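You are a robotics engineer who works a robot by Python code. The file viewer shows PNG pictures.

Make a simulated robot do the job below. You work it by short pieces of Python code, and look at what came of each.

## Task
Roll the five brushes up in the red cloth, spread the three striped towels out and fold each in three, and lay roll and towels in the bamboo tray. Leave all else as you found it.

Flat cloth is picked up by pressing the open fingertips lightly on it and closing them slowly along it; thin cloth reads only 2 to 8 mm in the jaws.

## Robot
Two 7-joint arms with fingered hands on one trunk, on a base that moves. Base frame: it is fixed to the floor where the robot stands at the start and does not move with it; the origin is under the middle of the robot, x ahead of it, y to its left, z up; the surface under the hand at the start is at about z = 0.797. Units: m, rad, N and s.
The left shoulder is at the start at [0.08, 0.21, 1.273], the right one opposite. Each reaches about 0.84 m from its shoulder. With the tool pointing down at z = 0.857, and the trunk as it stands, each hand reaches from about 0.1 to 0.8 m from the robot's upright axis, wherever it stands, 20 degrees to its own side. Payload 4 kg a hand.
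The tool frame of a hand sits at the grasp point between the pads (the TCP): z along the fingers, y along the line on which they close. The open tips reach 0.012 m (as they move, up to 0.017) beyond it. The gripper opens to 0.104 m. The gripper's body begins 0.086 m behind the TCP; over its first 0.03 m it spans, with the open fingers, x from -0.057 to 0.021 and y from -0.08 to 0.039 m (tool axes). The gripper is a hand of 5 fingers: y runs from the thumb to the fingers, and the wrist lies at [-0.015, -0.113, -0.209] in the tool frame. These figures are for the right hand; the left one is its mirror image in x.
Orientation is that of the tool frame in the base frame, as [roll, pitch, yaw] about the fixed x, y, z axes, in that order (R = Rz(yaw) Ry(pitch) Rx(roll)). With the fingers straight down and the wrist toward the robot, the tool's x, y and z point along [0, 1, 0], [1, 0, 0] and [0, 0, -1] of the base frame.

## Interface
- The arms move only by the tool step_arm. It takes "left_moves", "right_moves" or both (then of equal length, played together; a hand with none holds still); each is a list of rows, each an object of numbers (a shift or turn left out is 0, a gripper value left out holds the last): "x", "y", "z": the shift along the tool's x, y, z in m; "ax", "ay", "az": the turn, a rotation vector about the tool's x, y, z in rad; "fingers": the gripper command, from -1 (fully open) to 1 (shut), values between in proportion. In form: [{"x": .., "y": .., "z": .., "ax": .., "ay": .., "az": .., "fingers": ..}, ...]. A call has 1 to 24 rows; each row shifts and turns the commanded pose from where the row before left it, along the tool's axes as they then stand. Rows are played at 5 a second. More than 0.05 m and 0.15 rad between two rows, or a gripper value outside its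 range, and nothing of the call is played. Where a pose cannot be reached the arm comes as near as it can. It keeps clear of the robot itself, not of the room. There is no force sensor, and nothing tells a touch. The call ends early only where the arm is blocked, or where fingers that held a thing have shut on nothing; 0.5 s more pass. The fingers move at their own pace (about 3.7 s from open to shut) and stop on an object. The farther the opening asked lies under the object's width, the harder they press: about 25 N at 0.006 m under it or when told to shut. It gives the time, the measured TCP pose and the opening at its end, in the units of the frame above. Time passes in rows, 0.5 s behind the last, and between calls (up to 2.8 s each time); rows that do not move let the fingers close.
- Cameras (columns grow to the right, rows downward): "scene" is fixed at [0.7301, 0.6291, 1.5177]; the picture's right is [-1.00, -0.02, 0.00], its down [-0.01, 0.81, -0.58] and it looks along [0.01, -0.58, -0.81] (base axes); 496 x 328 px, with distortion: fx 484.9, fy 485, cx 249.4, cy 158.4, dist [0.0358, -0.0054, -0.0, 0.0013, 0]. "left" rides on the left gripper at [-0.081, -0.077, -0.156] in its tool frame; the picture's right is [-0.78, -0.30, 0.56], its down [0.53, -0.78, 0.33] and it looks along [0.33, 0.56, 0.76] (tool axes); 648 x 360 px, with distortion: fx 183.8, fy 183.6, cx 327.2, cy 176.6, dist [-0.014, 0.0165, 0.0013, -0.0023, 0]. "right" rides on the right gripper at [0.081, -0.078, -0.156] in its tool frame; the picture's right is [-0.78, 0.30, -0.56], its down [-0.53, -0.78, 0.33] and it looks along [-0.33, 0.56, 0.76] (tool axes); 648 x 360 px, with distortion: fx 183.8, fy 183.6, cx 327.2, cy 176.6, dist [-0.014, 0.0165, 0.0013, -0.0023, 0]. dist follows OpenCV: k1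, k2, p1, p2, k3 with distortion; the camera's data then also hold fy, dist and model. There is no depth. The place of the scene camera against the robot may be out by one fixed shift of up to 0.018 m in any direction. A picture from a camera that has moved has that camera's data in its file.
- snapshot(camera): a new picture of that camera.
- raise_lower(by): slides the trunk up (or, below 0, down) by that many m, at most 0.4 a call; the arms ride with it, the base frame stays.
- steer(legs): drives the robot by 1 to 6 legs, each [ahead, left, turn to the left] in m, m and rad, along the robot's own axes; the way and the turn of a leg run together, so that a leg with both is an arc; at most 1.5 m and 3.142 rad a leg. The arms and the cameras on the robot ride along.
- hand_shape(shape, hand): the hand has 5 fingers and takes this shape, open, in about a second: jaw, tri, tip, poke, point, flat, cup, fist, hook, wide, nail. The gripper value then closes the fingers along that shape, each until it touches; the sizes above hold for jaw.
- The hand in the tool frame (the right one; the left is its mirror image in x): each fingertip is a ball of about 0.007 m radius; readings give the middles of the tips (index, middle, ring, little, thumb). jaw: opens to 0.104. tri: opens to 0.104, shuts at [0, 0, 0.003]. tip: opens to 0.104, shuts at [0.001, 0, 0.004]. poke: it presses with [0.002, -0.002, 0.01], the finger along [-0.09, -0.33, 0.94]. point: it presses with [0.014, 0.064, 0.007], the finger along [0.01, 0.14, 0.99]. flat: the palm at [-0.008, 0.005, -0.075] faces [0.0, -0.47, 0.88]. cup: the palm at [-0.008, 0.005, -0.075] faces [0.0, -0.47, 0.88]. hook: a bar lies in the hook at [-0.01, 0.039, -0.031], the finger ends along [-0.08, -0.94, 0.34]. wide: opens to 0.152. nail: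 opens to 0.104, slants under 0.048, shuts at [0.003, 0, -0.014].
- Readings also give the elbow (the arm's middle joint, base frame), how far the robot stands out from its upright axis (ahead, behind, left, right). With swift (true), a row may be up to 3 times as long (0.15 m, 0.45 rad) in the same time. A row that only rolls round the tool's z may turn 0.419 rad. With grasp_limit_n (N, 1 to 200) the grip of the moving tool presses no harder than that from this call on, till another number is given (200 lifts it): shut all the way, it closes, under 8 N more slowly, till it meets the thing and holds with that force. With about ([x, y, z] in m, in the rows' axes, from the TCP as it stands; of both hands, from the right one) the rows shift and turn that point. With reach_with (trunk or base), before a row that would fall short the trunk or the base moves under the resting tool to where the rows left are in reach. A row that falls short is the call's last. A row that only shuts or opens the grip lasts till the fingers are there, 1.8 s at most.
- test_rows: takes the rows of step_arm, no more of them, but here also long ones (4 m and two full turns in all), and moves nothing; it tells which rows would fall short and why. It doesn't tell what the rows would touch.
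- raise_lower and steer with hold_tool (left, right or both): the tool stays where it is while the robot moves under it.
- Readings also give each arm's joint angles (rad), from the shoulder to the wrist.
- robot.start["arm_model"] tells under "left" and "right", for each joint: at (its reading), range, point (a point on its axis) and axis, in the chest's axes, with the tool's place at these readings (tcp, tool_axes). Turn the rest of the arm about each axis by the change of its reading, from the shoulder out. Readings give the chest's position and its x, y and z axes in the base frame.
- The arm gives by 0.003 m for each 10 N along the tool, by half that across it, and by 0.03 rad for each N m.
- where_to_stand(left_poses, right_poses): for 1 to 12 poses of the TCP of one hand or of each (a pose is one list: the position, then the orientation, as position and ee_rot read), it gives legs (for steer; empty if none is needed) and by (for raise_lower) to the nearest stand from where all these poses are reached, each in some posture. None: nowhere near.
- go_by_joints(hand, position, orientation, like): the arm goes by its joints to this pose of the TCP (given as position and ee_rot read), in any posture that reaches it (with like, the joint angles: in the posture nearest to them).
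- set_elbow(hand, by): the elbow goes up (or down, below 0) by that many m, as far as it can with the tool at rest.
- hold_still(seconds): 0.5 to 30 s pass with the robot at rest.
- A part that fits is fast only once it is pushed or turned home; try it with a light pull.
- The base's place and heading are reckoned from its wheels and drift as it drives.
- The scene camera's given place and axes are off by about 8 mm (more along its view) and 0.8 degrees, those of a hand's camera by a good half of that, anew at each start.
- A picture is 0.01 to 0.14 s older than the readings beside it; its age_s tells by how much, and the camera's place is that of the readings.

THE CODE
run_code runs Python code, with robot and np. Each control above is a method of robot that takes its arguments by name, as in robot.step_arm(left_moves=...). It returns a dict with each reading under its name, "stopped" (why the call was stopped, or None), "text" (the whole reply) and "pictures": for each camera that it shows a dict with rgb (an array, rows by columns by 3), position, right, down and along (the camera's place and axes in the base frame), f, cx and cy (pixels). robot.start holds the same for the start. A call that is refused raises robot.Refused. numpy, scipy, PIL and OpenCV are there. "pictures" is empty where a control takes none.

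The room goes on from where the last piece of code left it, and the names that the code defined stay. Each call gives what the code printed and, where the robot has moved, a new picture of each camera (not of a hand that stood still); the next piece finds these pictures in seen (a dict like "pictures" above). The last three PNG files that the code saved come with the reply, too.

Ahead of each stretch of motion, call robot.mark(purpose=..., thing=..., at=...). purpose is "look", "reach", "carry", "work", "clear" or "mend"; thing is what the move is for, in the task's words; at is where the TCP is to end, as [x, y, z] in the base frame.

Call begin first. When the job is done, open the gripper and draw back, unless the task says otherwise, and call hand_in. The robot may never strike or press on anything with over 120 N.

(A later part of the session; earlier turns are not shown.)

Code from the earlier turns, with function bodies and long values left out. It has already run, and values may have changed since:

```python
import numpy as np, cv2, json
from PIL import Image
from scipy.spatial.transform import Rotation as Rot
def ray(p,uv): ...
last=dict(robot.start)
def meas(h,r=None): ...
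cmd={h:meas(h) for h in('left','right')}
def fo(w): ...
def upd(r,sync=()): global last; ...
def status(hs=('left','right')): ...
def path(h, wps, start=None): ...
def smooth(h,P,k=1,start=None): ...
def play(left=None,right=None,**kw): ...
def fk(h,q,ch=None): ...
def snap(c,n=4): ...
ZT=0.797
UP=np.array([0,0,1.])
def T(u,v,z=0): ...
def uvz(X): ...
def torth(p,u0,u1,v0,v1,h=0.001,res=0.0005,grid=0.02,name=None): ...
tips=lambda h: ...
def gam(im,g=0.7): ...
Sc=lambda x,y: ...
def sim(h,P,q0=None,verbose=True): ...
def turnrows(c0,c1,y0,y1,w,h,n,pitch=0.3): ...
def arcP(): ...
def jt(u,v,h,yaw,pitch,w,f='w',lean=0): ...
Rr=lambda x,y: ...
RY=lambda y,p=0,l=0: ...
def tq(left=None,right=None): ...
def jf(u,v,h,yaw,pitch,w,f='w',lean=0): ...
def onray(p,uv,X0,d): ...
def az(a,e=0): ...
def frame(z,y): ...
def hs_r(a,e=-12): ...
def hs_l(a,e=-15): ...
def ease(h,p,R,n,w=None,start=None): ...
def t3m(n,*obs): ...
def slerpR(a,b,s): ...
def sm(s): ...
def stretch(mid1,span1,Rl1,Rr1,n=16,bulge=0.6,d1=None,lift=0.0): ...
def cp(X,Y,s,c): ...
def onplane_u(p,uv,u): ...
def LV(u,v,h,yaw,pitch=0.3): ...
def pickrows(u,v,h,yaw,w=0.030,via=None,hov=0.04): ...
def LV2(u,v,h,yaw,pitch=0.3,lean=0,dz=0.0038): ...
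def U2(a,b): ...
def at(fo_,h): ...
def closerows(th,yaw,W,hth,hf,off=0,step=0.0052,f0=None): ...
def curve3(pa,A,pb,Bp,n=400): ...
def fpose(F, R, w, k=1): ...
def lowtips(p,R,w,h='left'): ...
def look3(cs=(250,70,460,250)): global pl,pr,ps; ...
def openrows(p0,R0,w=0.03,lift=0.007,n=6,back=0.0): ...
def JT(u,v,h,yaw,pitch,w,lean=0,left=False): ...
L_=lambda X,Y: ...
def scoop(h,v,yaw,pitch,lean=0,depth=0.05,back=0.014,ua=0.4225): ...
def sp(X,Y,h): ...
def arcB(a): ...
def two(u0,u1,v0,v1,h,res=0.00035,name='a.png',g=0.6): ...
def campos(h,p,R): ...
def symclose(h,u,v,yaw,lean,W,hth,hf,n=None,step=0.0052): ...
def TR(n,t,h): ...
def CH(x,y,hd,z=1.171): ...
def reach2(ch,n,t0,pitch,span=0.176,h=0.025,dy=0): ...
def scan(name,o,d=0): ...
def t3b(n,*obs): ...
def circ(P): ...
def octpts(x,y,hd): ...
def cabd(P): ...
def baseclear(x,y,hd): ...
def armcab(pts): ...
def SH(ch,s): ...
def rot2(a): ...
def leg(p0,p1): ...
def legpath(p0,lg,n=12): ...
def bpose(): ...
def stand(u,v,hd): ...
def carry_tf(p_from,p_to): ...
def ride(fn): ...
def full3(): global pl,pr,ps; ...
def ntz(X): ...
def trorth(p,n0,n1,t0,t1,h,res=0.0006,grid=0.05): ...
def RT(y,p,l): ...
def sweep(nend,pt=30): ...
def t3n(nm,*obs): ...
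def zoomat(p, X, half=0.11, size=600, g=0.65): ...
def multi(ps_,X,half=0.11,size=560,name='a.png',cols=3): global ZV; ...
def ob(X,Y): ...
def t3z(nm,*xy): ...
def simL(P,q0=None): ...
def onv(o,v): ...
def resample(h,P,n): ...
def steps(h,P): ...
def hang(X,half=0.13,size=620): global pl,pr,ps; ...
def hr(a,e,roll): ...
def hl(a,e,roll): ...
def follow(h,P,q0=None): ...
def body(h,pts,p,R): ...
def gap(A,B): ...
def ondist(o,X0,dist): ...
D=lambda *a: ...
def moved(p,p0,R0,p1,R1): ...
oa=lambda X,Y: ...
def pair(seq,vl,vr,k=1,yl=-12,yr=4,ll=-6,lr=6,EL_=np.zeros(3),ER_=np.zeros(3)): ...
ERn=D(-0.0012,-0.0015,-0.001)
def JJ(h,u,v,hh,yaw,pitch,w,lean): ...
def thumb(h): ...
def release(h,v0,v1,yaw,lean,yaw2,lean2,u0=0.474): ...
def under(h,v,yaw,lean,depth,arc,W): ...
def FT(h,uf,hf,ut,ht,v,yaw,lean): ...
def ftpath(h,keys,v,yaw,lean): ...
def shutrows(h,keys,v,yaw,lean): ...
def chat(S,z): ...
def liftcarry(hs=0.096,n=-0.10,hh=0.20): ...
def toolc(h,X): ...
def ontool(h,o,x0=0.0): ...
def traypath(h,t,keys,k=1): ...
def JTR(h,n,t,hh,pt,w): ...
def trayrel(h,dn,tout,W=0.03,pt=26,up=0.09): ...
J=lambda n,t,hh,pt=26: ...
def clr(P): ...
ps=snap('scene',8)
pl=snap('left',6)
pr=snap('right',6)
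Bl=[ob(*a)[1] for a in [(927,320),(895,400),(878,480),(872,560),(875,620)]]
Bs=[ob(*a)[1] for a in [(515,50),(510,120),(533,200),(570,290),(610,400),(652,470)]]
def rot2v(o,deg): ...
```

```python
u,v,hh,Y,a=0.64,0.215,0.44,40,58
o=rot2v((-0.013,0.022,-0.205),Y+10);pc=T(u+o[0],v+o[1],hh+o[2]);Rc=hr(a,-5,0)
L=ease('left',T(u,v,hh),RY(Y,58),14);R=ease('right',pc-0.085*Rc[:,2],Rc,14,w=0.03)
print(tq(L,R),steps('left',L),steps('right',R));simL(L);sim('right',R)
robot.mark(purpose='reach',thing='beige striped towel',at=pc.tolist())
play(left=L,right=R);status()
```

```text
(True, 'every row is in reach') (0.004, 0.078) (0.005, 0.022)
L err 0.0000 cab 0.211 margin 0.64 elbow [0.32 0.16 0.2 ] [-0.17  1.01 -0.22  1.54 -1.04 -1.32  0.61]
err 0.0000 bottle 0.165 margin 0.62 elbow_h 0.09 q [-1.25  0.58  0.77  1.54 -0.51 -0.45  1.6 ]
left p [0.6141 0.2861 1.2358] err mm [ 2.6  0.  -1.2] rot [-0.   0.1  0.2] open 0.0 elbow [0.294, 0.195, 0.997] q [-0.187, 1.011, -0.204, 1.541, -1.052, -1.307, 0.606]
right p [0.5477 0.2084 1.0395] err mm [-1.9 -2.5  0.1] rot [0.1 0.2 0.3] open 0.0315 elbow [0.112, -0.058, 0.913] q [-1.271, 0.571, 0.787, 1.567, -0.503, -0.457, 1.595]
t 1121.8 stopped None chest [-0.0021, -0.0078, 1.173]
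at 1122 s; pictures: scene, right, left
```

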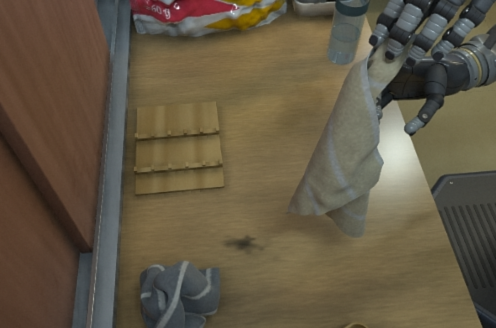

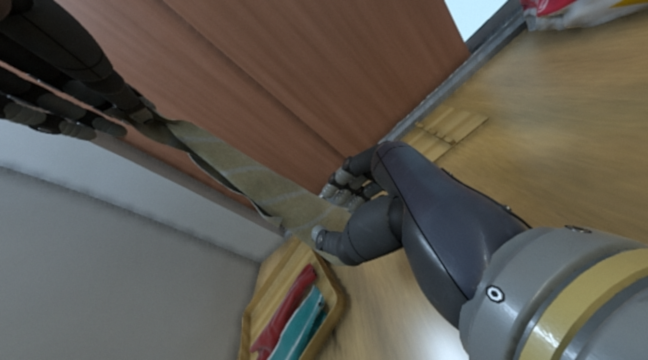

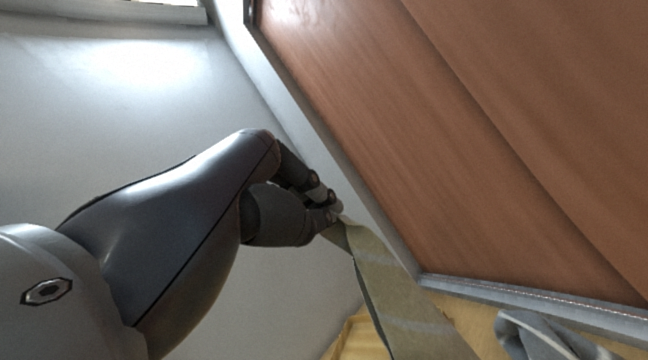

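```python
hang(pc+D(0,0,0.02),0.12,640)
```

```text
at 1123 s; pictures: a.png
```

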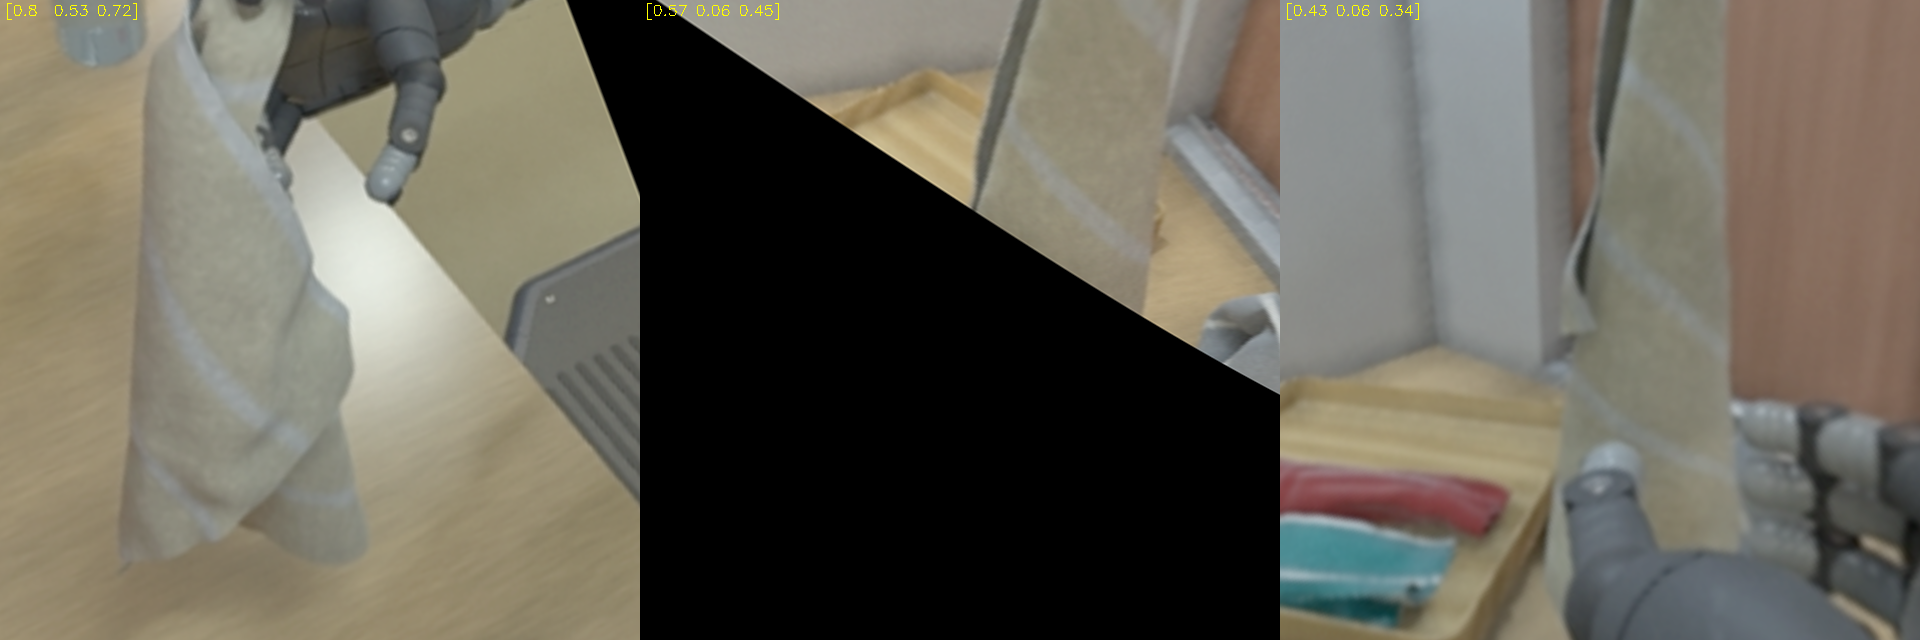

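```python
t3z('tip',(1593,330),(353,370));t3z('bulge',(1566,272),(347,312));t3z('hem',(1596,215),(312,268))
ps=snap('scene',8);pr=snap('right',8)
multi([ps,pr],T(0.612,0.228,0.245),half=0.06,size=900,cols=2,name='a.png')
```

```text
tip [0.617 0.234 0.246] [7.4 7.4]
bulge [0.611 0.233 0.272] [0. 0.]
hem [0.62  0.224 0.293] [0.8 0.8]
at 1123 s; pictures: a.png
```

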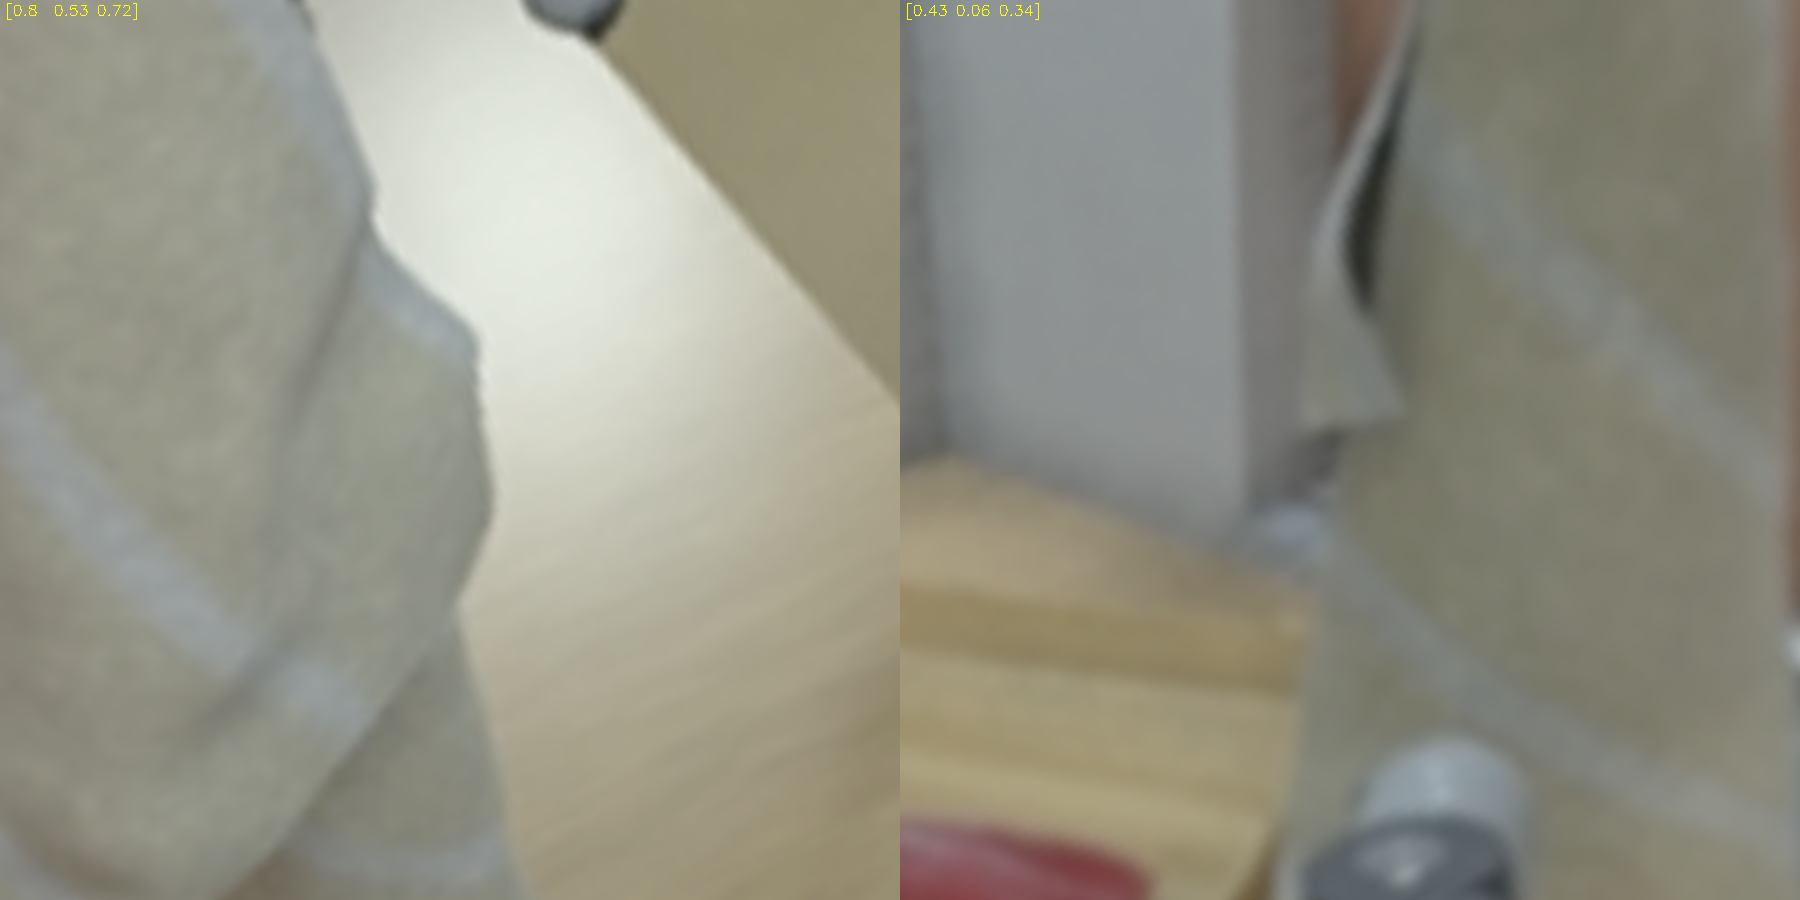

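```python
E=t3z('edge bend',(493,510),(1305,428));Bu=t3z('bulge',(476,335),(1318,240));t3z('hem kink',(373,215),(1395,40))
# the tip: on the right camera's ray, near the bend
c,d=ray(*ob(1405,412));d=d[0]
for t in(0.25,0.255,0.26,0.265,0.27,0.275): X=c+d*t;print('tip?',uvz(X).round(3),round(float(np.linalg.norm(X-E)),3),round(float(np.linalg.norm(X-Bu)),3))
c,d=ray(*ob(360,735));d=d[0]
for hh in(0.25,0.24,0.23,0.22,0.21): X=c+d*((ZT+hh-c[2])/d[2]);print('stripe1 end?',uvz(X).round(3),round(float(np.linalg.norm(X-E)),3))
t3z('body left',(470,680),(1300,620));t3z('body left2',(530,890),(1275,830))
print(uvz(cmd['right'][0]),np.linalg.norm(E-cmd['left'][0]))
```

```text
edge bend [0.613 0.239 0.245] [1.1 1.1]
bulge [0.611 0.232 0.273] [0. 0.]
hem kink [0.621 0.227 0.298] [1.1 1.1]
tip? [0.606 0.213 0.255] 0.028 0.027
tip? [0.61  0.216 0.254] 0.024 0.025
tip? [0.613 0.219 0.252] 0.021 0.025
tip? [0.617 0.222 0.25 ] 0.018 0.026
tip? [0.62  0.225 0.249] 0.016 0.027
tip? [0.624 0.229 0.247] 0.015 0.03
stripe1 end? [0.647 0.263 0.25 ] 0.042
stripe1 end? [0.644 0.258 0.24 ] 0.037
stripe1 end? [0.641 0.252 0.23 ] 0.034
stripe1 end? [0.638 0.246 0.22 ] 0.036
stripe1 end? [0.634 0.241 0.21 ] 0.041
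body left [0.618 0.243 0.213] [0. 0.]
body left2 [0.618 0.253 0.174] [3.3 3.3]
[0.5699 0.1474 0.2424] 0.19822153150725008
at 1123 s; pictures: none, as the robot has not moved
```

```python
pl=snap('left',8)
def sec(p,hh,u0=0.57,u1=0.73,v0=0.15,v1=0.31): return torth(p,u0,u1,v0,v1,hh,res=0.00026,grid=0.01)
Image.fromarray(gam(np.vstack([np.hstack([sec(p,hh) for p in(ps,pl,pr)]) for hh in(0.30,0.252)]),0.7)).save('a.png')
```

```text
at 1123 s; pictures: a.png
```

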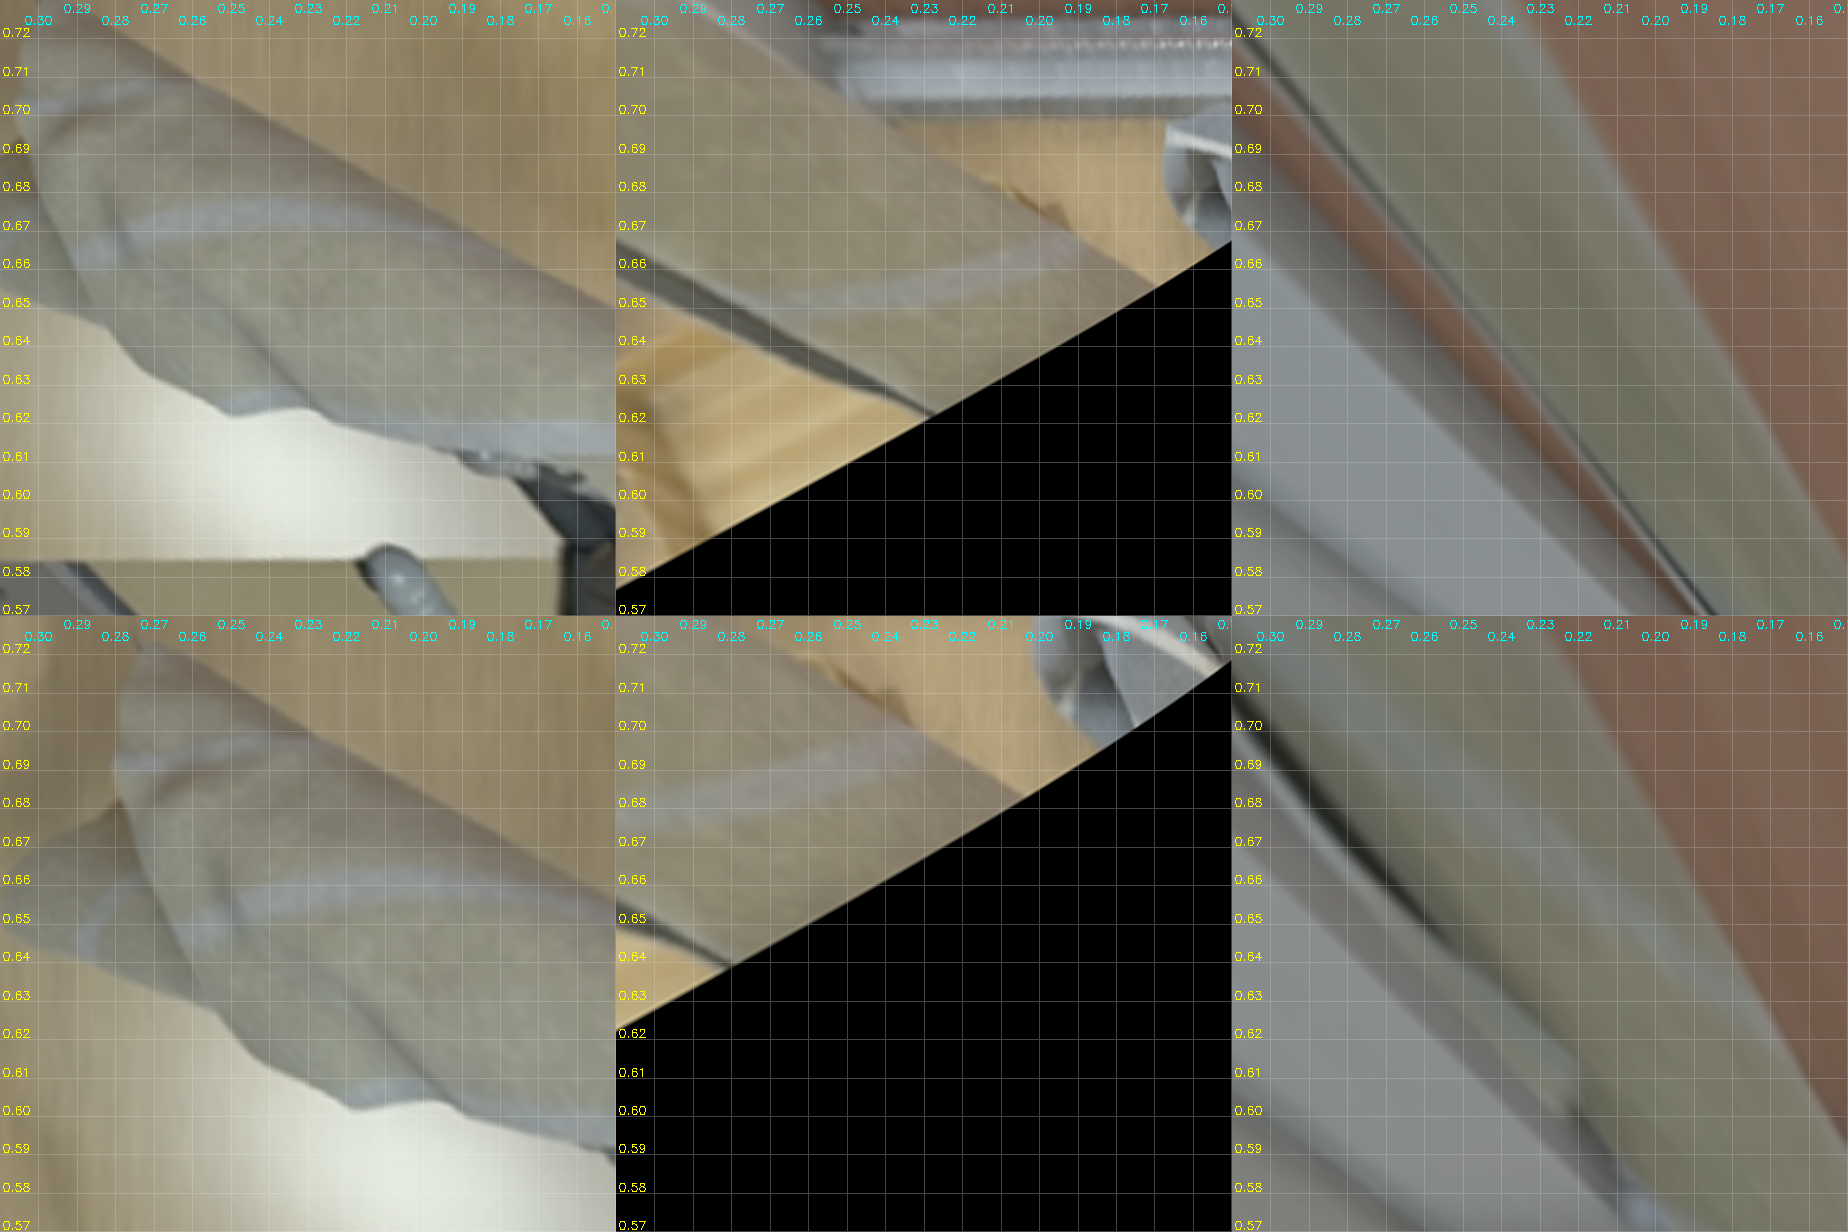

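```python
Rc=hr(60,-3,0);O=T(0.6225,0.2177,0.258);w=0.03
FP=lambda y,z,w=0.03:O+Rc[:,1]*(y-w/2-0.0072)+Rc[:,2]*(z-0.004)-ERn
R=path('right',[(FP(0.013,-0.02),Rc,None,4),(FP(0.011,0.003),Rc,None,3),(FP(-0.004,0.005),Rc,None,3),(FP(-0.018,0.007),Rc,None,3),(FP(-0.025,0.016),Rc,None,2)]);R=smooth('right',R,1)
print(tq(right=R),steps('right',R));sim('right',R)
play(right=R);status(('right',))
```

```text
(False, 'right hand would fall short: row 8, 9, 10, 11, 12, 13, 14, 15 (row 8: the arm would meet the other arm; short by 0.004 m and 0.0 rad; the last pose is in reach with the trunk moved by 0.15 m; with reach_with the robot lo') (0.017, 0.012)
err 0.0000 bottle 0.237 margin 0.53 elbow_h 0.13 q [-1.33  0.95  1.    1.15 -0.95 -0.2   1.72]
right p [0.5809 0.2888 1.0568] err mm [ 24.5 -29.4   1.4] rot [0.  0.3 0.4] open 0.0315 elbow [0.183, -0.043, 0.9359] q [-0.948, 0.73, 0.321, 1.211, -0.787, -0.438, 2.075]
t 1126.1 stopped None chest [-0.0019, -0.0074, 1.1726]
at 1126 s; pictures: scene, right
```

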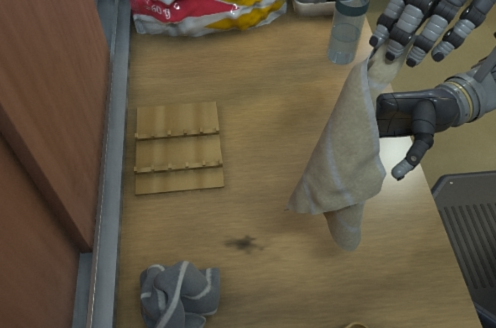

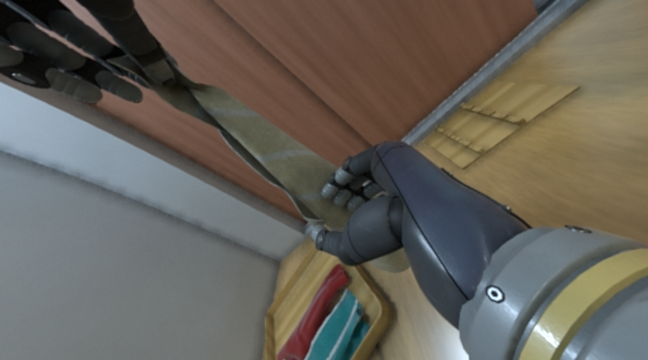

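```python
ps=snap('scene',6);pr=snap('right',6)
multi([ps,pr],T(0.61,0.245,0.255),half=0.07,size=900,cols=2,name='a.png')
```

```text
at 1128 s; pictures: a.png
```

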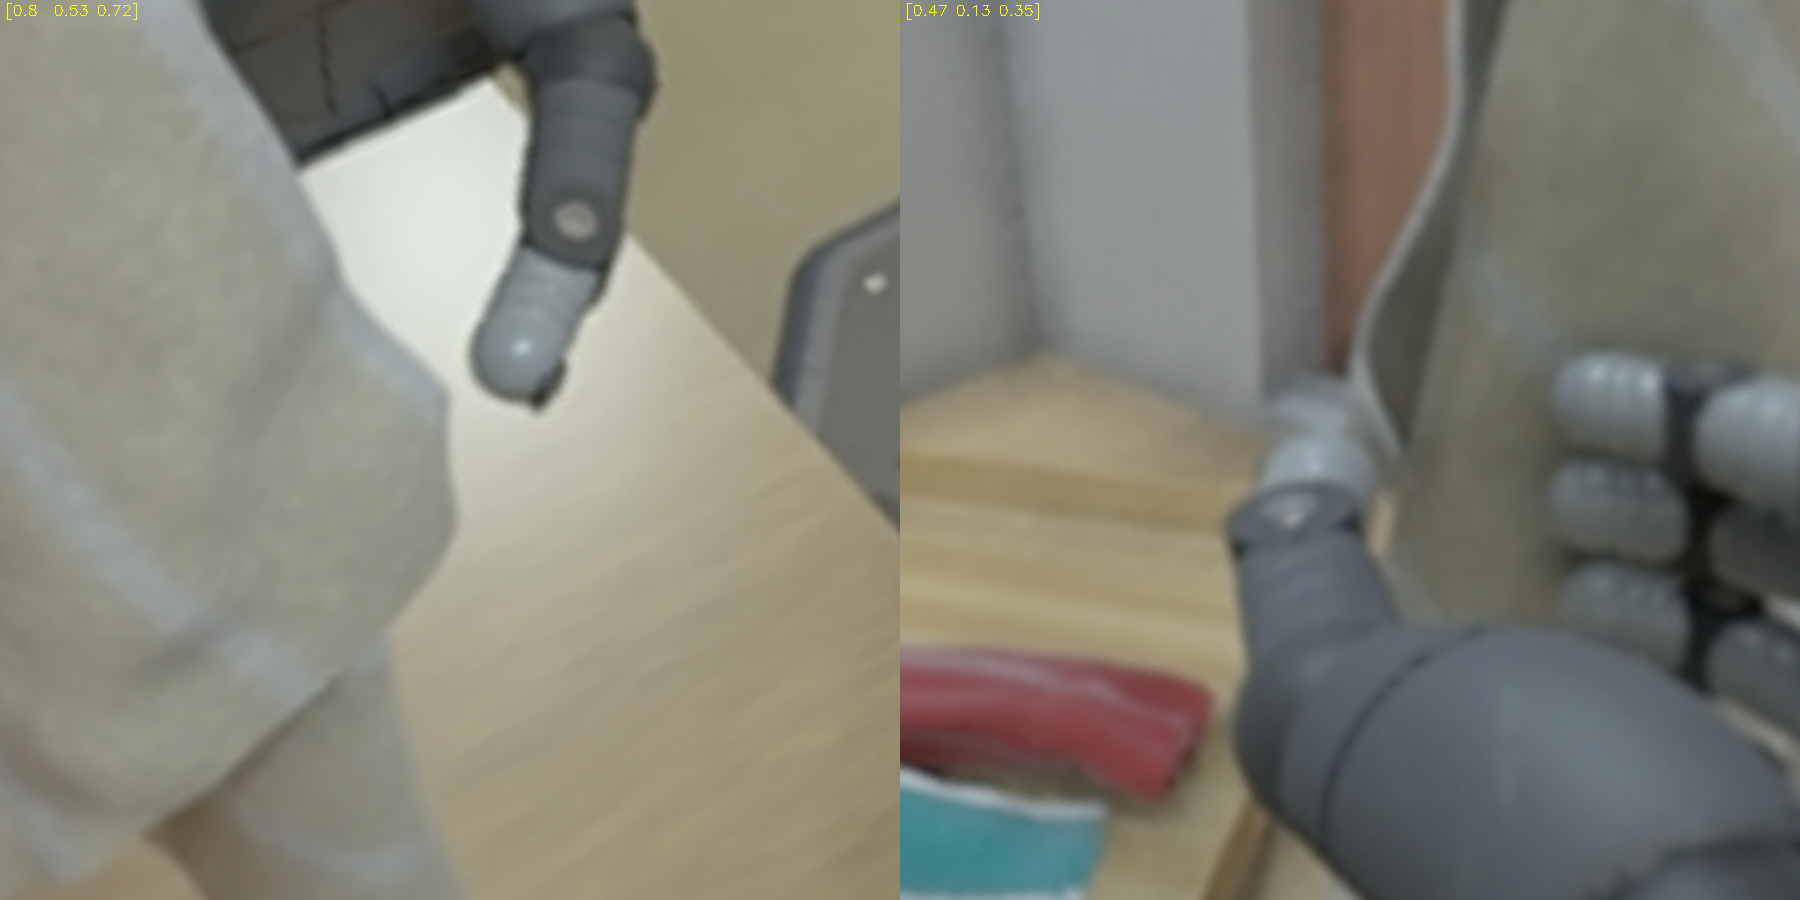

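```python
cmd['right']=meas('right');cmd['right']=(cmd['right'][0],Rc)
ptsL=fk('left',np.array(last['left_joint angles']))[2];print([uvz(p).round(3).tolist() for p in ptsL[[0,1,3,5]]])
pe=FP(-0.025,0.016);camR=pe+Rc@np.array([0.081,-0.078,-0.156]);wrR=pe+Rc@np.array([-0.015,-0.113,-0.209]);print(uvz(camR),uvz(wrR))
def segd(a,b,p): t=np.clip((p-a)@(b-a)/((b-a)@(b-a)),0,1);return np.linalg.norm(a+t*(b-a)-p)
sh,el,wr=ptsL[1],ptsL[3],ptsL[5];ax=(wr-sh)/np.linalg.norm(wr-sh)
for ang in(0,20,40,60,80,100):
    e2=sh+Rot.from_rotvec(ax*np.radians(ang)).apply(el-sh);print(ang,uvz(e2).round(3),round(segd(e2,wr,camR),3),round(segd(e2,wr,wrR),3))
p=cmd['right'][0];print('now',segd(el,wr,p+Rc@np.array([0.081,-0.078,-0.156])),segd(el,wr,p+Rc@np.array([-0.015,-0.113,-0.209])))
```

```text
[[0.075, 0.202, 0.446], [0.075, 0.202, 0.376], [0.315, 0.16, 0.2], [0.448, 0.073, 0.455]]
[0.4455 0.1609 0.3474] [0.3862 0.1282 0.2543]
0 [0.315 0.16  0.2  ] 0.074 0.038
20 [0.334 0.231 0.226] 0.052 0.07
40 [0.344 0.29  0.275] 0.052 0.119
60 [0.344 0.331 0.341] 0.075 0.161
80 [0.334 0.349 0.416] 0.101 0.192
100 [0.316 0.341 0.49 ] 0.122 0.21
now 0.07164635709679733 0.06560399214492256
at 1128 s; pictures: none, as the robot has not moved
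```

```python
Y0,Z0=Rc[:,1].copy(),Rc[:,2].copy()
def FQ(y,z,Rn,w=0.03,dh=0): return (O+Y0*y+Z0*z+UP*dh-Rn[:,1]*(w/2+0.0072)-Rn[:,2]*0.004-ERn,Rn)
p,Q=meas('right');tp=p+Q@np.array([0,0.0225,0.004]);print((tp-O)@Y0,(tp-O)@Z0)
for a,roll in[(72,0),(80,0),(80,-12),(88,0)]:
    Rn=hr(a,-3,roll);Rm=slerpR(Rc,Rn,0.7)
    R=path('right',[(*FQ(0.010,0.003,Rm),None,3),(*FQ(-0.004,0.006,Rn),None,3),(*FQ(-0.020,0.008,Rn),None,3),(*FQ(-0.030,0.016,Rn),None,2)]);R=smooth('right',R,1)
    print(a,roll,tq(right=R),steps('right',R));sim('right',R)
```

```text
0.009809636833763785 0.0006102125813452156
72 0 (True, 'every row is in reach') (0.006, 0.049)
err 0.0000 bottle 0.214 margin 0.99 elbow_h 0.13 q [-0.77  0.7   0.06  1.22 -0.31 -0.4   1.79]
80 0 (True, 'every row is in reach') (0.006, 0.081)
err 0.0000 bottle 0.171 margin 1.04 elbow_h 0.13 q [-0.52  0.72 -0.23  1.2   0.15 -0.38  1.55]
80 -12 (True, 'every row is in reach') (0.006, 0.093)
err 0.0000 bottle 0.187 margin 1.03 elbow_h 0.14 q [-0.65  0.75 -0.02  1.23  0.17 -0.59  1.57]
88 0 (True, 'every row is in reach') (0.006, 0.114)
err 0.0000 bottle 0.126 margin 1.10 elbow_h 0.13 q [-0.29  0.8  -0.55  1.15  0.66 -0.33  1.29]
at 1128 s; pictures: scene
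```

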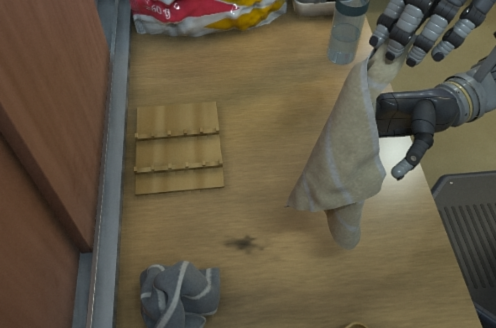

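```python
Bu=t3z('bulge',(447,400),(1355,365));print((Bu-O)@Y0,(Bu-O)@Z0)
Rn=hr(76,-3,0);Rm=slerpR(Rc,Rn,0.7)
R=path('right',[(*FQ(0.008,0.004,Rm),None,3),(*FQ(-0.005,0.007,Rn),None,3),(*FQ(-0.019,0.009,Rn),None,3),(*FQ(-0.029,0.017,Rn),None,2)]);R=smooth('right',R,1)
ok=tq(right=R);print(ok)
if ok[0]: play(right=R);status(('right',))
```

```text
bulge [0.611 0.245 0.269] [0.4 0.4]
-0.023717148405200124 0.0174374440165469
(True, 'every row is in reach')
right p [0.5525 0.3139 1.0552] err mm [-0.  -0.6 -0.1] rot [-0.   0.2  0.3] open 0.0315 elbow [0.224, -0.083, 0.93] q [-0.675, 0.7, -0.04, 1.223, -0.063, -0.393, 1.63]
t 1130.3 stopped None chest [-0.0019, -0.0075, 1.1726]
at 1130 s; pictures: scene, right
```

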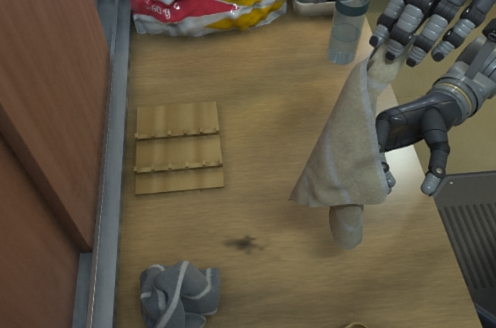

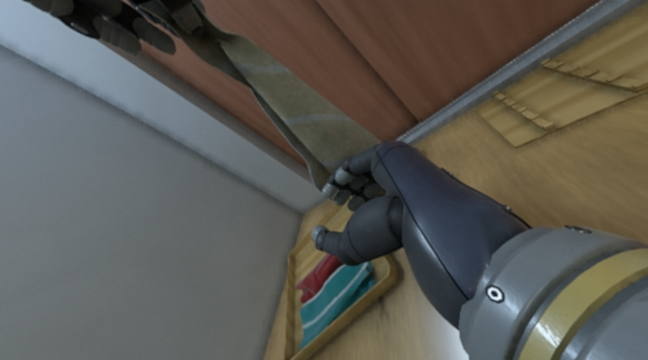

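```python
ps=snap('scene',6);pr=snap('right',6)
multi([ps,pr],T(0.61,0.245,0.255),half=0.07,size=900,cols=2,name='a.png')
```

```text
at 1131 s; pictures: a.png
```

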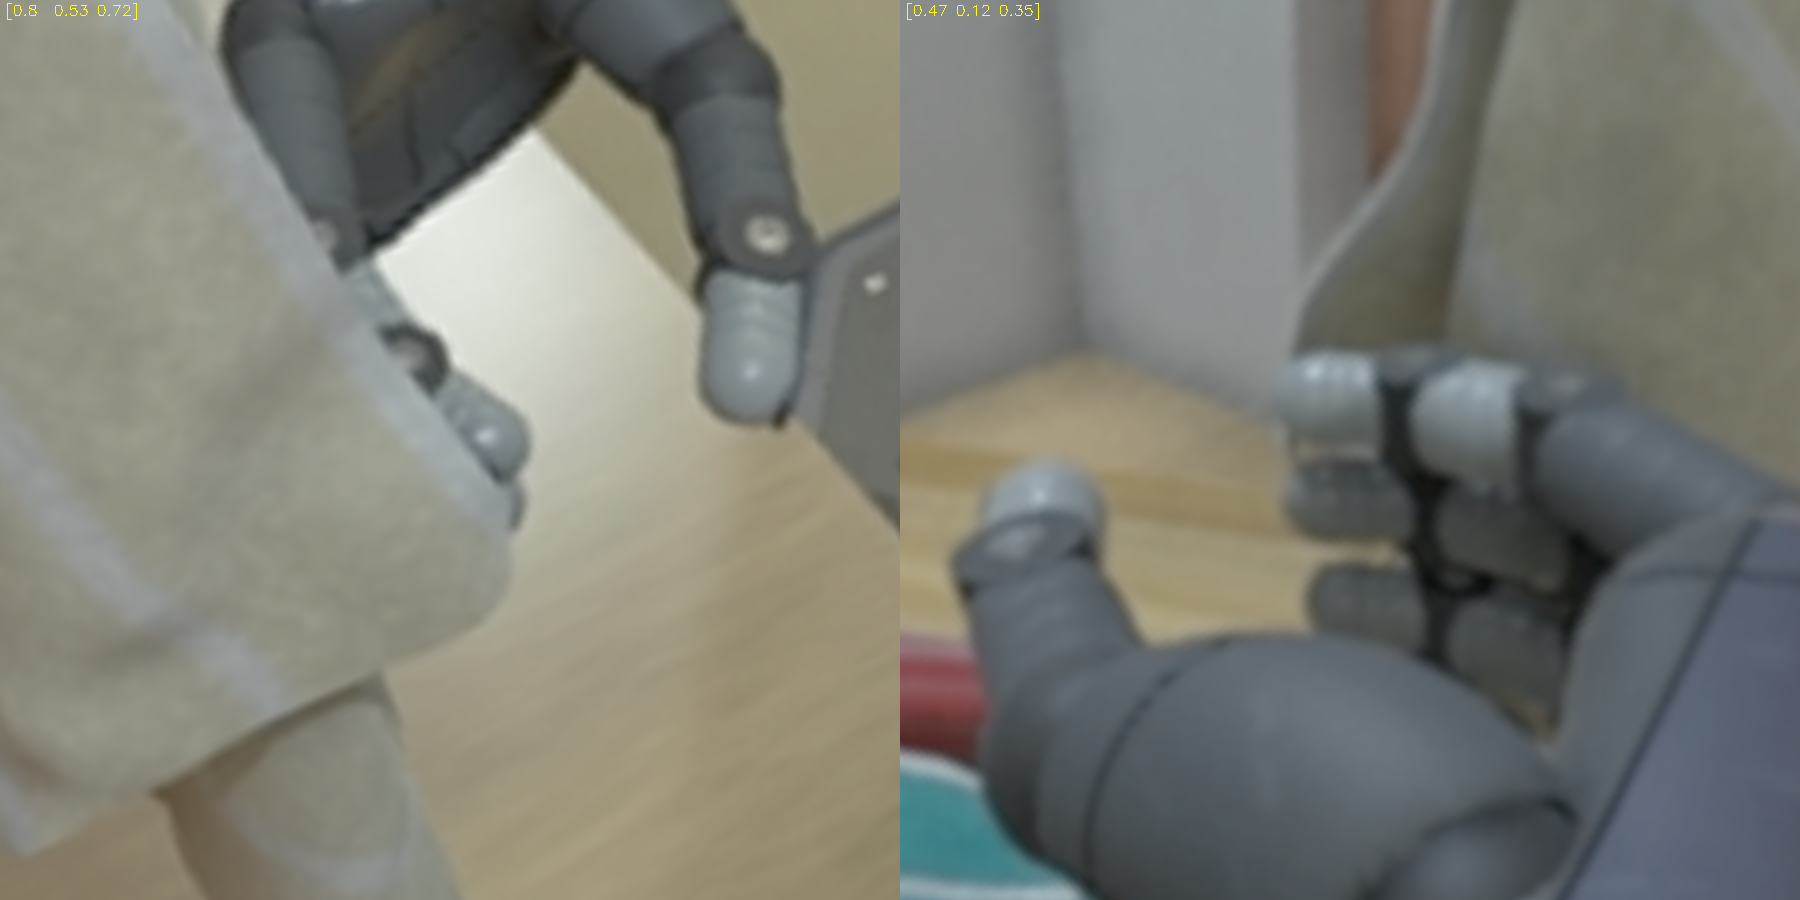

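```python
p,Q=meas('right');camR=p+Q@np.array([0.081,-0.078,-0.156]);wrR=p+Q@np.array([-0.015,-0.113,-0.209]);print(uvz(camR),uvz(wrR))
for ang in(0,15,30,45,60,80,100):
    e2=sh+Rot.from_rotvec(ax*np.radians(ang)).apply(el-sh);print(ang,uvz(e2).round(3),round(segd(e2,wr,camR),3),round(segd(e2,wr,wrR),3))
t3z('corner?',(505,590),(1290,450));t3z('hem',(340,290),(1420,130));t3z('hem2',(450,430),(1310,290))
print([uvz(t).round(3) for t in tips('right')])
```

```text
[0.4724 0.1208 0.3471] [0.4241 0.0735 0.2539]
0 [0.315 0.16  0.2  ] 0.075 0.09
15 [0.33  0.214 0.217] 0.07 0.112
30 [0.34  0.262 0.248] 0.073 0.139
45 [0.345 0.302 0.29 ] 0.083 0.164
60 [0.344 0.331 0.341] 0.095 0.184
80 [0.334 0.349 0.416] 0.11 0.199
100 [0.316 0.341 0.49 ] 0.119 0.202
corner? [0.615 0.265 0.246] [1.6 1.6]
hem [0.626 0.243 0.303] [1.7 1.7]
hem2 [0.616 0.257 0.277] [1.5 1.5]
[array([0.606, 0.248, 0.264]), array([0.607, 0.247, 0.247]), array([0.606, 0.242, 0.23 ]), array([0.604, 0.23 , 0.217]), array([0.563, 0.257, 0.259])]
at 1131 s; pictures: none, as the robot has not moved
```

```python
robot.mark(purpose='mend',thing='beige striped towel',at=cmd['left'][0].tolist())
r=upd(robot.set_elbow(hand='left',by=0.2));print(r['text'][:300]);status();print(uvz(np.array(last['left_elbow'])))
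for a in(45,35,25):
    Rn=hr(a,-3,0);pt=T(0.612,0.25,0.26)-Rn[:,1]*0.0222-Rn[:,2]*0.004
    R=ease('right',pt,Rn,10);print(a,tq(right=R));sim('right',R)
```

```text
clock: 1133.5
left_position: [0.6143, 0.2869, 1.2352]
left_ee_rot: [2.129, -0.007, 2.384]
left_opening: 0.0
left_shape: jaw
left_fingertips: [[-0.0068, 0.0014, 0.004], [0.0118, 0.0039, 0.0044], [0.0281, 0.0006, 0.0], [0.0423, 0.002, -0.0118], [0.0036, -0.0033, 0.0026]]
left_joint angles: [0.443, 1.6
left p [0.6143 0.2869 1.2352] err mm [ 2.8  0.8 -1.8] rot [-0.   0.3  0.3] open 0.0 elbow [0.294, 0.383, 1.203] q [0.443, 1.682, -1.401, 1.539, -0.024, -1.794, 1.367]
right p [0.5526 0.3141 1.0552] err mm [ 0.1 -0.4 -0.1] rot [-0.   0.2  0.3] open 0.0315 elbow [0.224, -0.083, 0.93] q [-0.674, 0.7, -0.042, 1.225, -0.063, -0.394, 1.63]
t 1133.5 stopped None chest [-0.0017, -0.0072, 1.1724]
[0.3355 0.3473 0.406 ]
45 (True, 'every row is in reach')
err 0.0000 bottle 0.229 margin 0.26 elbow_h 0.13 q [-1.08  0.89  0.25  0.93 -1.47 -0.77  2.74]
35 (True, 'every row is in reach')
err 0.0000 bottle 0.232 margin 0.07 elbow_h 0.13 q [-1.08  1.01  0.18  0.69 -1.6  -1.01  2.94]
25 (True, 'every row is in reach')
err 0.0134 bottle 0.235 margin 0.03 elbow_h 0.13 q [-1.08  1.12  0.11  0.53 -1.57 -1.21  2.97]
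at 1134 s; pictures: scene
```

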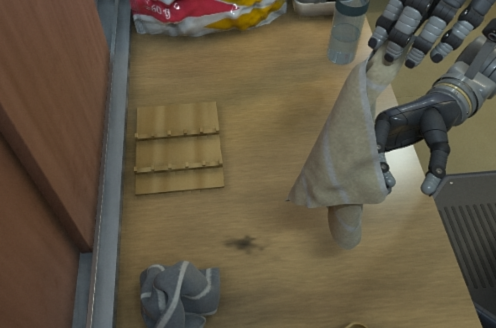

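```python
Rn=hr(38,-3,0);FTp=lambda X,Rn,w=0.03:X-Rn[:,1]*(w/2+0.0072)-Rn[:,2]*0.004-ERn
p,Q=cmd['right'];tp=p+ERn+Q@np.array([0,0.0222,0.004]);R=[]
for i in range(1,11):
    s=i/10;Ri=slerpR(Q,Rn,min(1,s*1.4));R.append((FTp(tp+(T(0.624,0.250,0.260)-tp)*max(0,(s-0.4)/0.6),Ri),Ri,None))
ok=tq(right=R);print(ok,steps('right',R))
robot.mark(purpose='reach',thing='beige striped towel',at=R[-1][0].tolist())
if ok[0]: play(right=R);status(('right',))
```

```text
(True, 'every row is in reach') (0.005, 0.093)
right p [0.5739 0.3339 1.0587] err mm [-0.4  0.2  0.5] rot [0.1 0.2 0.4] open 0.0315 elbow [0.175, 0.023, 0.997] q [-1.11, 1.009, 0.351, 0.733, -1.7, -0.873, 2.906]
t 1136.1 stopped None chest [-0.002, -0.0066, 1.1724]
at 1136 s; pictures: scene, right
```

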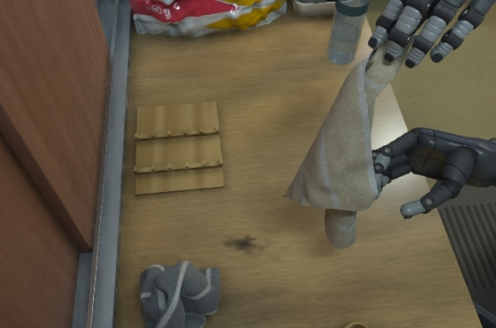

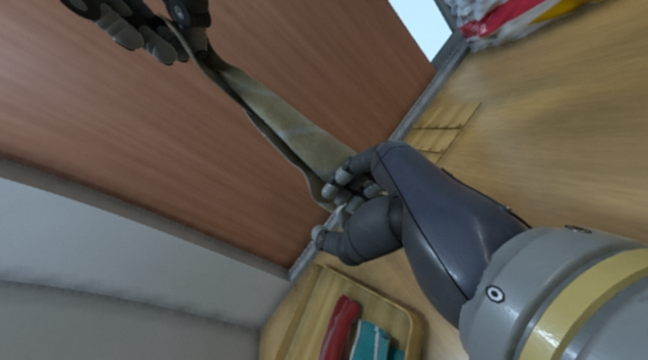

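```python
ps=snap('scene',6);pr=snap('right',6)
multi([ps,pr],T(0.615,0.255,0.255),half=0.06,size=900,cols=2,name='a.png')
```

```text
at 1136 s; pictures: a.png
```

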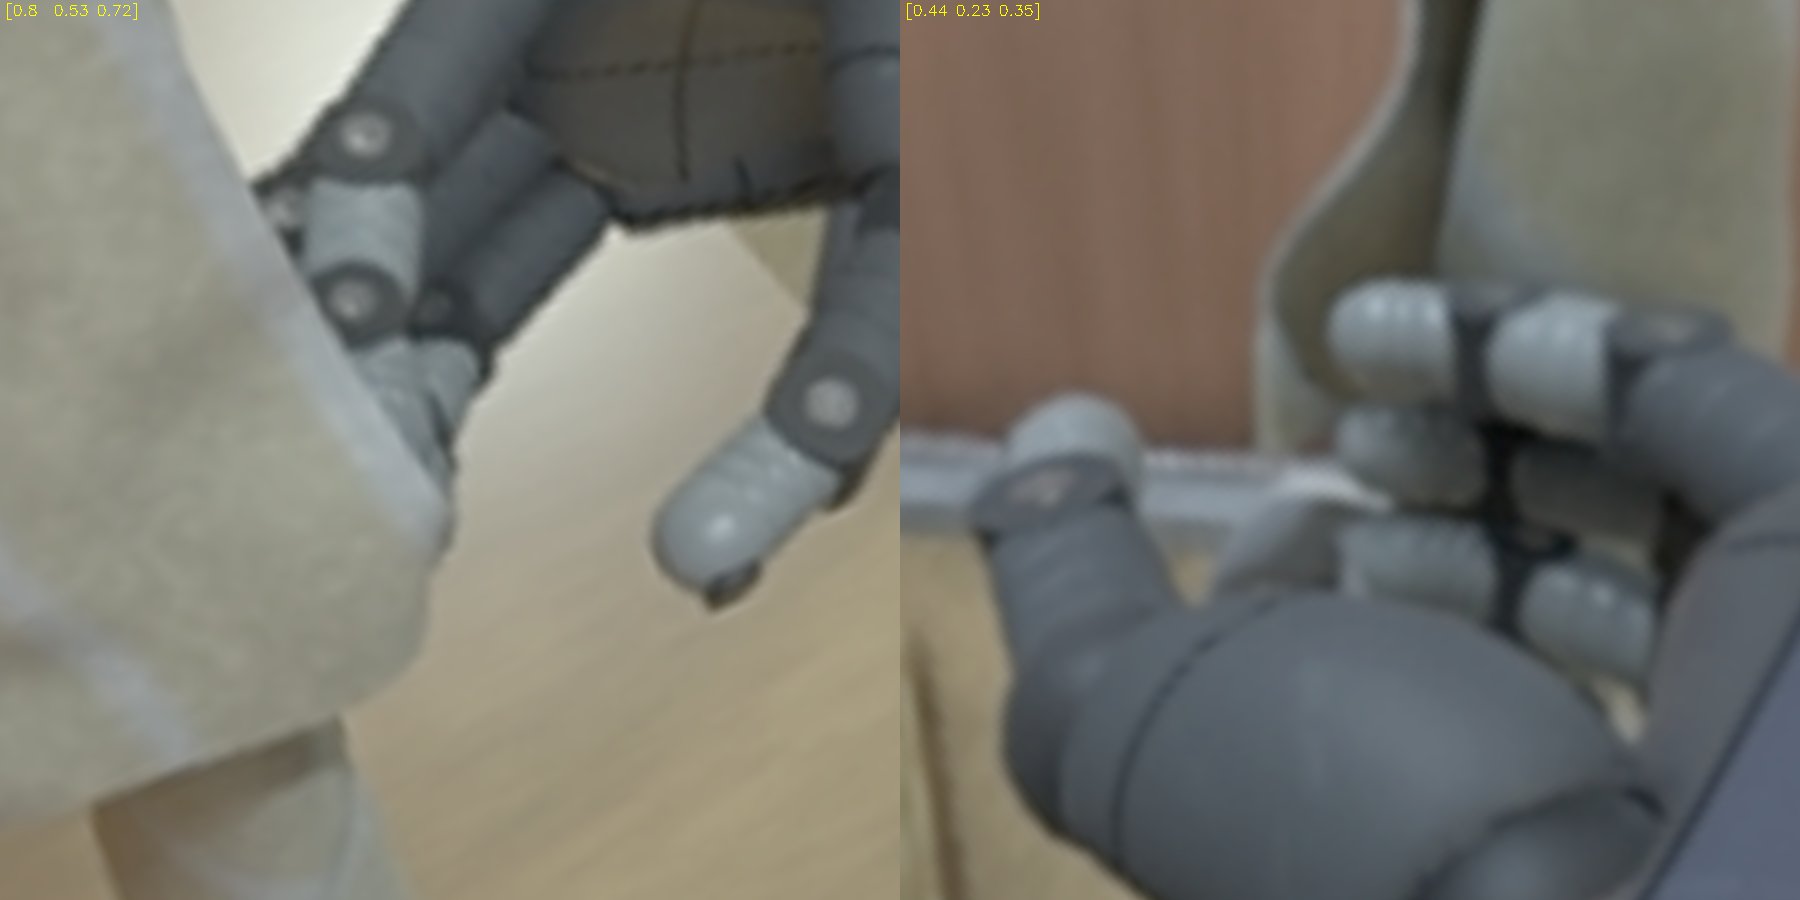

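```python
for nm,a,b in[('bulge',(447,520),(1272,290)),('bend',(422,655),(1258,445)),('hem',(245,175),(1410,40)),('hem2',(345,350),(1350,175))]:
    X=t3z(nm,a,b);print('   tool',toolc('right',X))
print(last['right_fingertips'])
```

```text
bulge [0.628 0.27  0.27 ] [2.9 2.9]
   tool [0.0096 0.0097 0.0172]
bend [0.633 0.272 0.244] [1.7 1.7]
   tool [-0.0164  0.0108  0.0237]
hem [0.634 0.245 0.308] [5.9 5.9]
   tool [0.0469 0.0331 0.0044]
hem2 [0.63  0.256 0.288] [1.1 1.1]
   tool [0.0273 0.0222 0.0096]
[[0.0058, 0.0213, 0.004], [-0.0108, 0.0222, 0.0038], [-0.0284, 0.0228, -0.0002], [-0.0422, 0.0242, -0.0121], [0.0004, -0.0227, 0.002]]
at 1136 s; pictures: none, as the robot has not moved
```

```python
for (u,v,hh,a,e,ro) in[(0.63,0.15,0.44,20,-20,180),(0.63,0.15,0.44,10,-15,180),(0.63,0.15,0.44,20,-20,195),(0.62,0.14,0.44,0,-20,185)]:
    L=[(cmd['left'][0],cmd['left'][1],None)]*3+ease('left',T(u,v,hh),hl(a,e,ro),17)
    p,Q=cmd['right'];R=path('right',[(p-0.05*Q[:,2]+D(-0.01,-0.01,0),Q,None,4)]);R+=ease('right',T(u-0.11,v-0.075,0.245),hr(50,-3,0),16,start=R[-1]);R=smooth('right',R,2)
    print((u,v,hh,a,e,ro),tq(L,R),steps('left',L),steps('right',R));simL(L);sim('right',R)
```

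```text
(0.63, 0.15, 0.44, 20, -20, 180) (True, 'every row is in reach') (0.005, 0.129) (0.016, 0.016)
L err 0.0000 cab 0.082 margin 0.03 elbow [0.21 0.42 0.53] [ 0.92  2.13 -1.49  1.69  1.14 -0.54 -0.29]
err 0.0000 bottle 0.200 margin 0.16 elbow_h 0.08 q [-1.2   0.27  0.54  1.84 -0.82 -0.65  2.11]
(0.63, 0.15, 0.44, 10, -15, 180) (True, 'every row is in reach') (0.005, 0.136) (0.016, 0.016)
L err 0.0001 cab 0.059 margin 0.03 elbow [0.19 0.43 0.53] [ 1.01  2.13 -1.55  1.7   1.25 -0.24 -0.51]
err 0.0000 bottle 0.200 margin 0.16 elbow_h 0.08 q [-1.2   0.27  0.54  1.84 -0.82 -0.65  2.11]
(0.63, 0.15, 0.44, 20, -20, 195) (True, 'every row is in reach') (0.005, 0.148) (0.016, 0.016)
L err 0.0000 cab 0.086 margin 0.03 elbow [0.22 0.41 0.53] [ 0.88  2.13 -1.43  1.59  1.48 -0.69 -0.82]
err 0.0000 bottle 0.200 margin 0.16 elbow_h 0.08 q [-1.2   0.27  0.54  1.84 -0.82 -0.65  2.11]
(0.62, 0.14, 0.44, 0, -20, 185) (False, "left hand would fall short: row 15 (row 15: the arm would meet the robot's body; short by 0.004 m and 0.122 rad; another posture of the arm reaches the last pose; with reach_with the robot looks for a place from which th") (0.006, 0.15) (0.016, 0.016)
L err 0.0005 cab 0.047 margin 0.03 elbow [0.22 0.45 0.46] [ 0.98  1.88 -1.28  1.58  1.88 -0.6  -1.41]
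err 0.0000 bottle 0.194 margin 0.16 elbow_h 0.08 q [-1.22  0.22  0.55  1.89 -0.81 -0.66  2.12]
at 1136 s; pictures: scene
```

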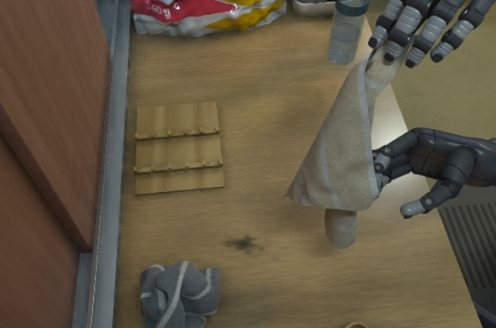

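```python
u,v,hh,a,e,ro=0.63,0.15,0.44,20,-20,180
L=[(cmd['left'][0],cmd['left'][1],None)]*3+ease('left',T(u,v,hh),hl(a,e,ro),17)
p,Q=cmd['right'];R=path('right',[(p-0.05*Q[:,2]+D(-0.01,-0.01,0),Q,None,4)]);R+=ease('right',T(u-0.11,v-0.075,0.245),hr(50,-3,0),16,start=R[-1]);R=smooth('right',R,2)
ok=tq(L,R)
robot.mark(purpose='mend',thing='beige striped towel',at=L[-1][0].tolist())
if ok[0]: play(left=L,right=R);status()
```

```text
left p [0.6115 0.2214 1.2355] err mm [ 2.5  1.  -1.5] rot [-0.2 -0.5  0.1] open 0.0 elbow [0.211, 0.458, 1.223] q [0.826, 1.761, -1.178, 1.684, 1.019, -0.88, -0.578]
right p [0.5078 0.1329 1.041 ] err mm [-0.4 -0.5 -1. ] rot [0.1 0.  0.4] open 0.0315 elbow [0.102, -0.148, 0.88] q [-1.22, 0.258, 0.553, 1.847, -0.813, -0.648, 2.119]
t 1141.5 stopped None chest [-0.0026, -0.0073, 1.1738]
at 1142 s; pictures: scene, right, left
```

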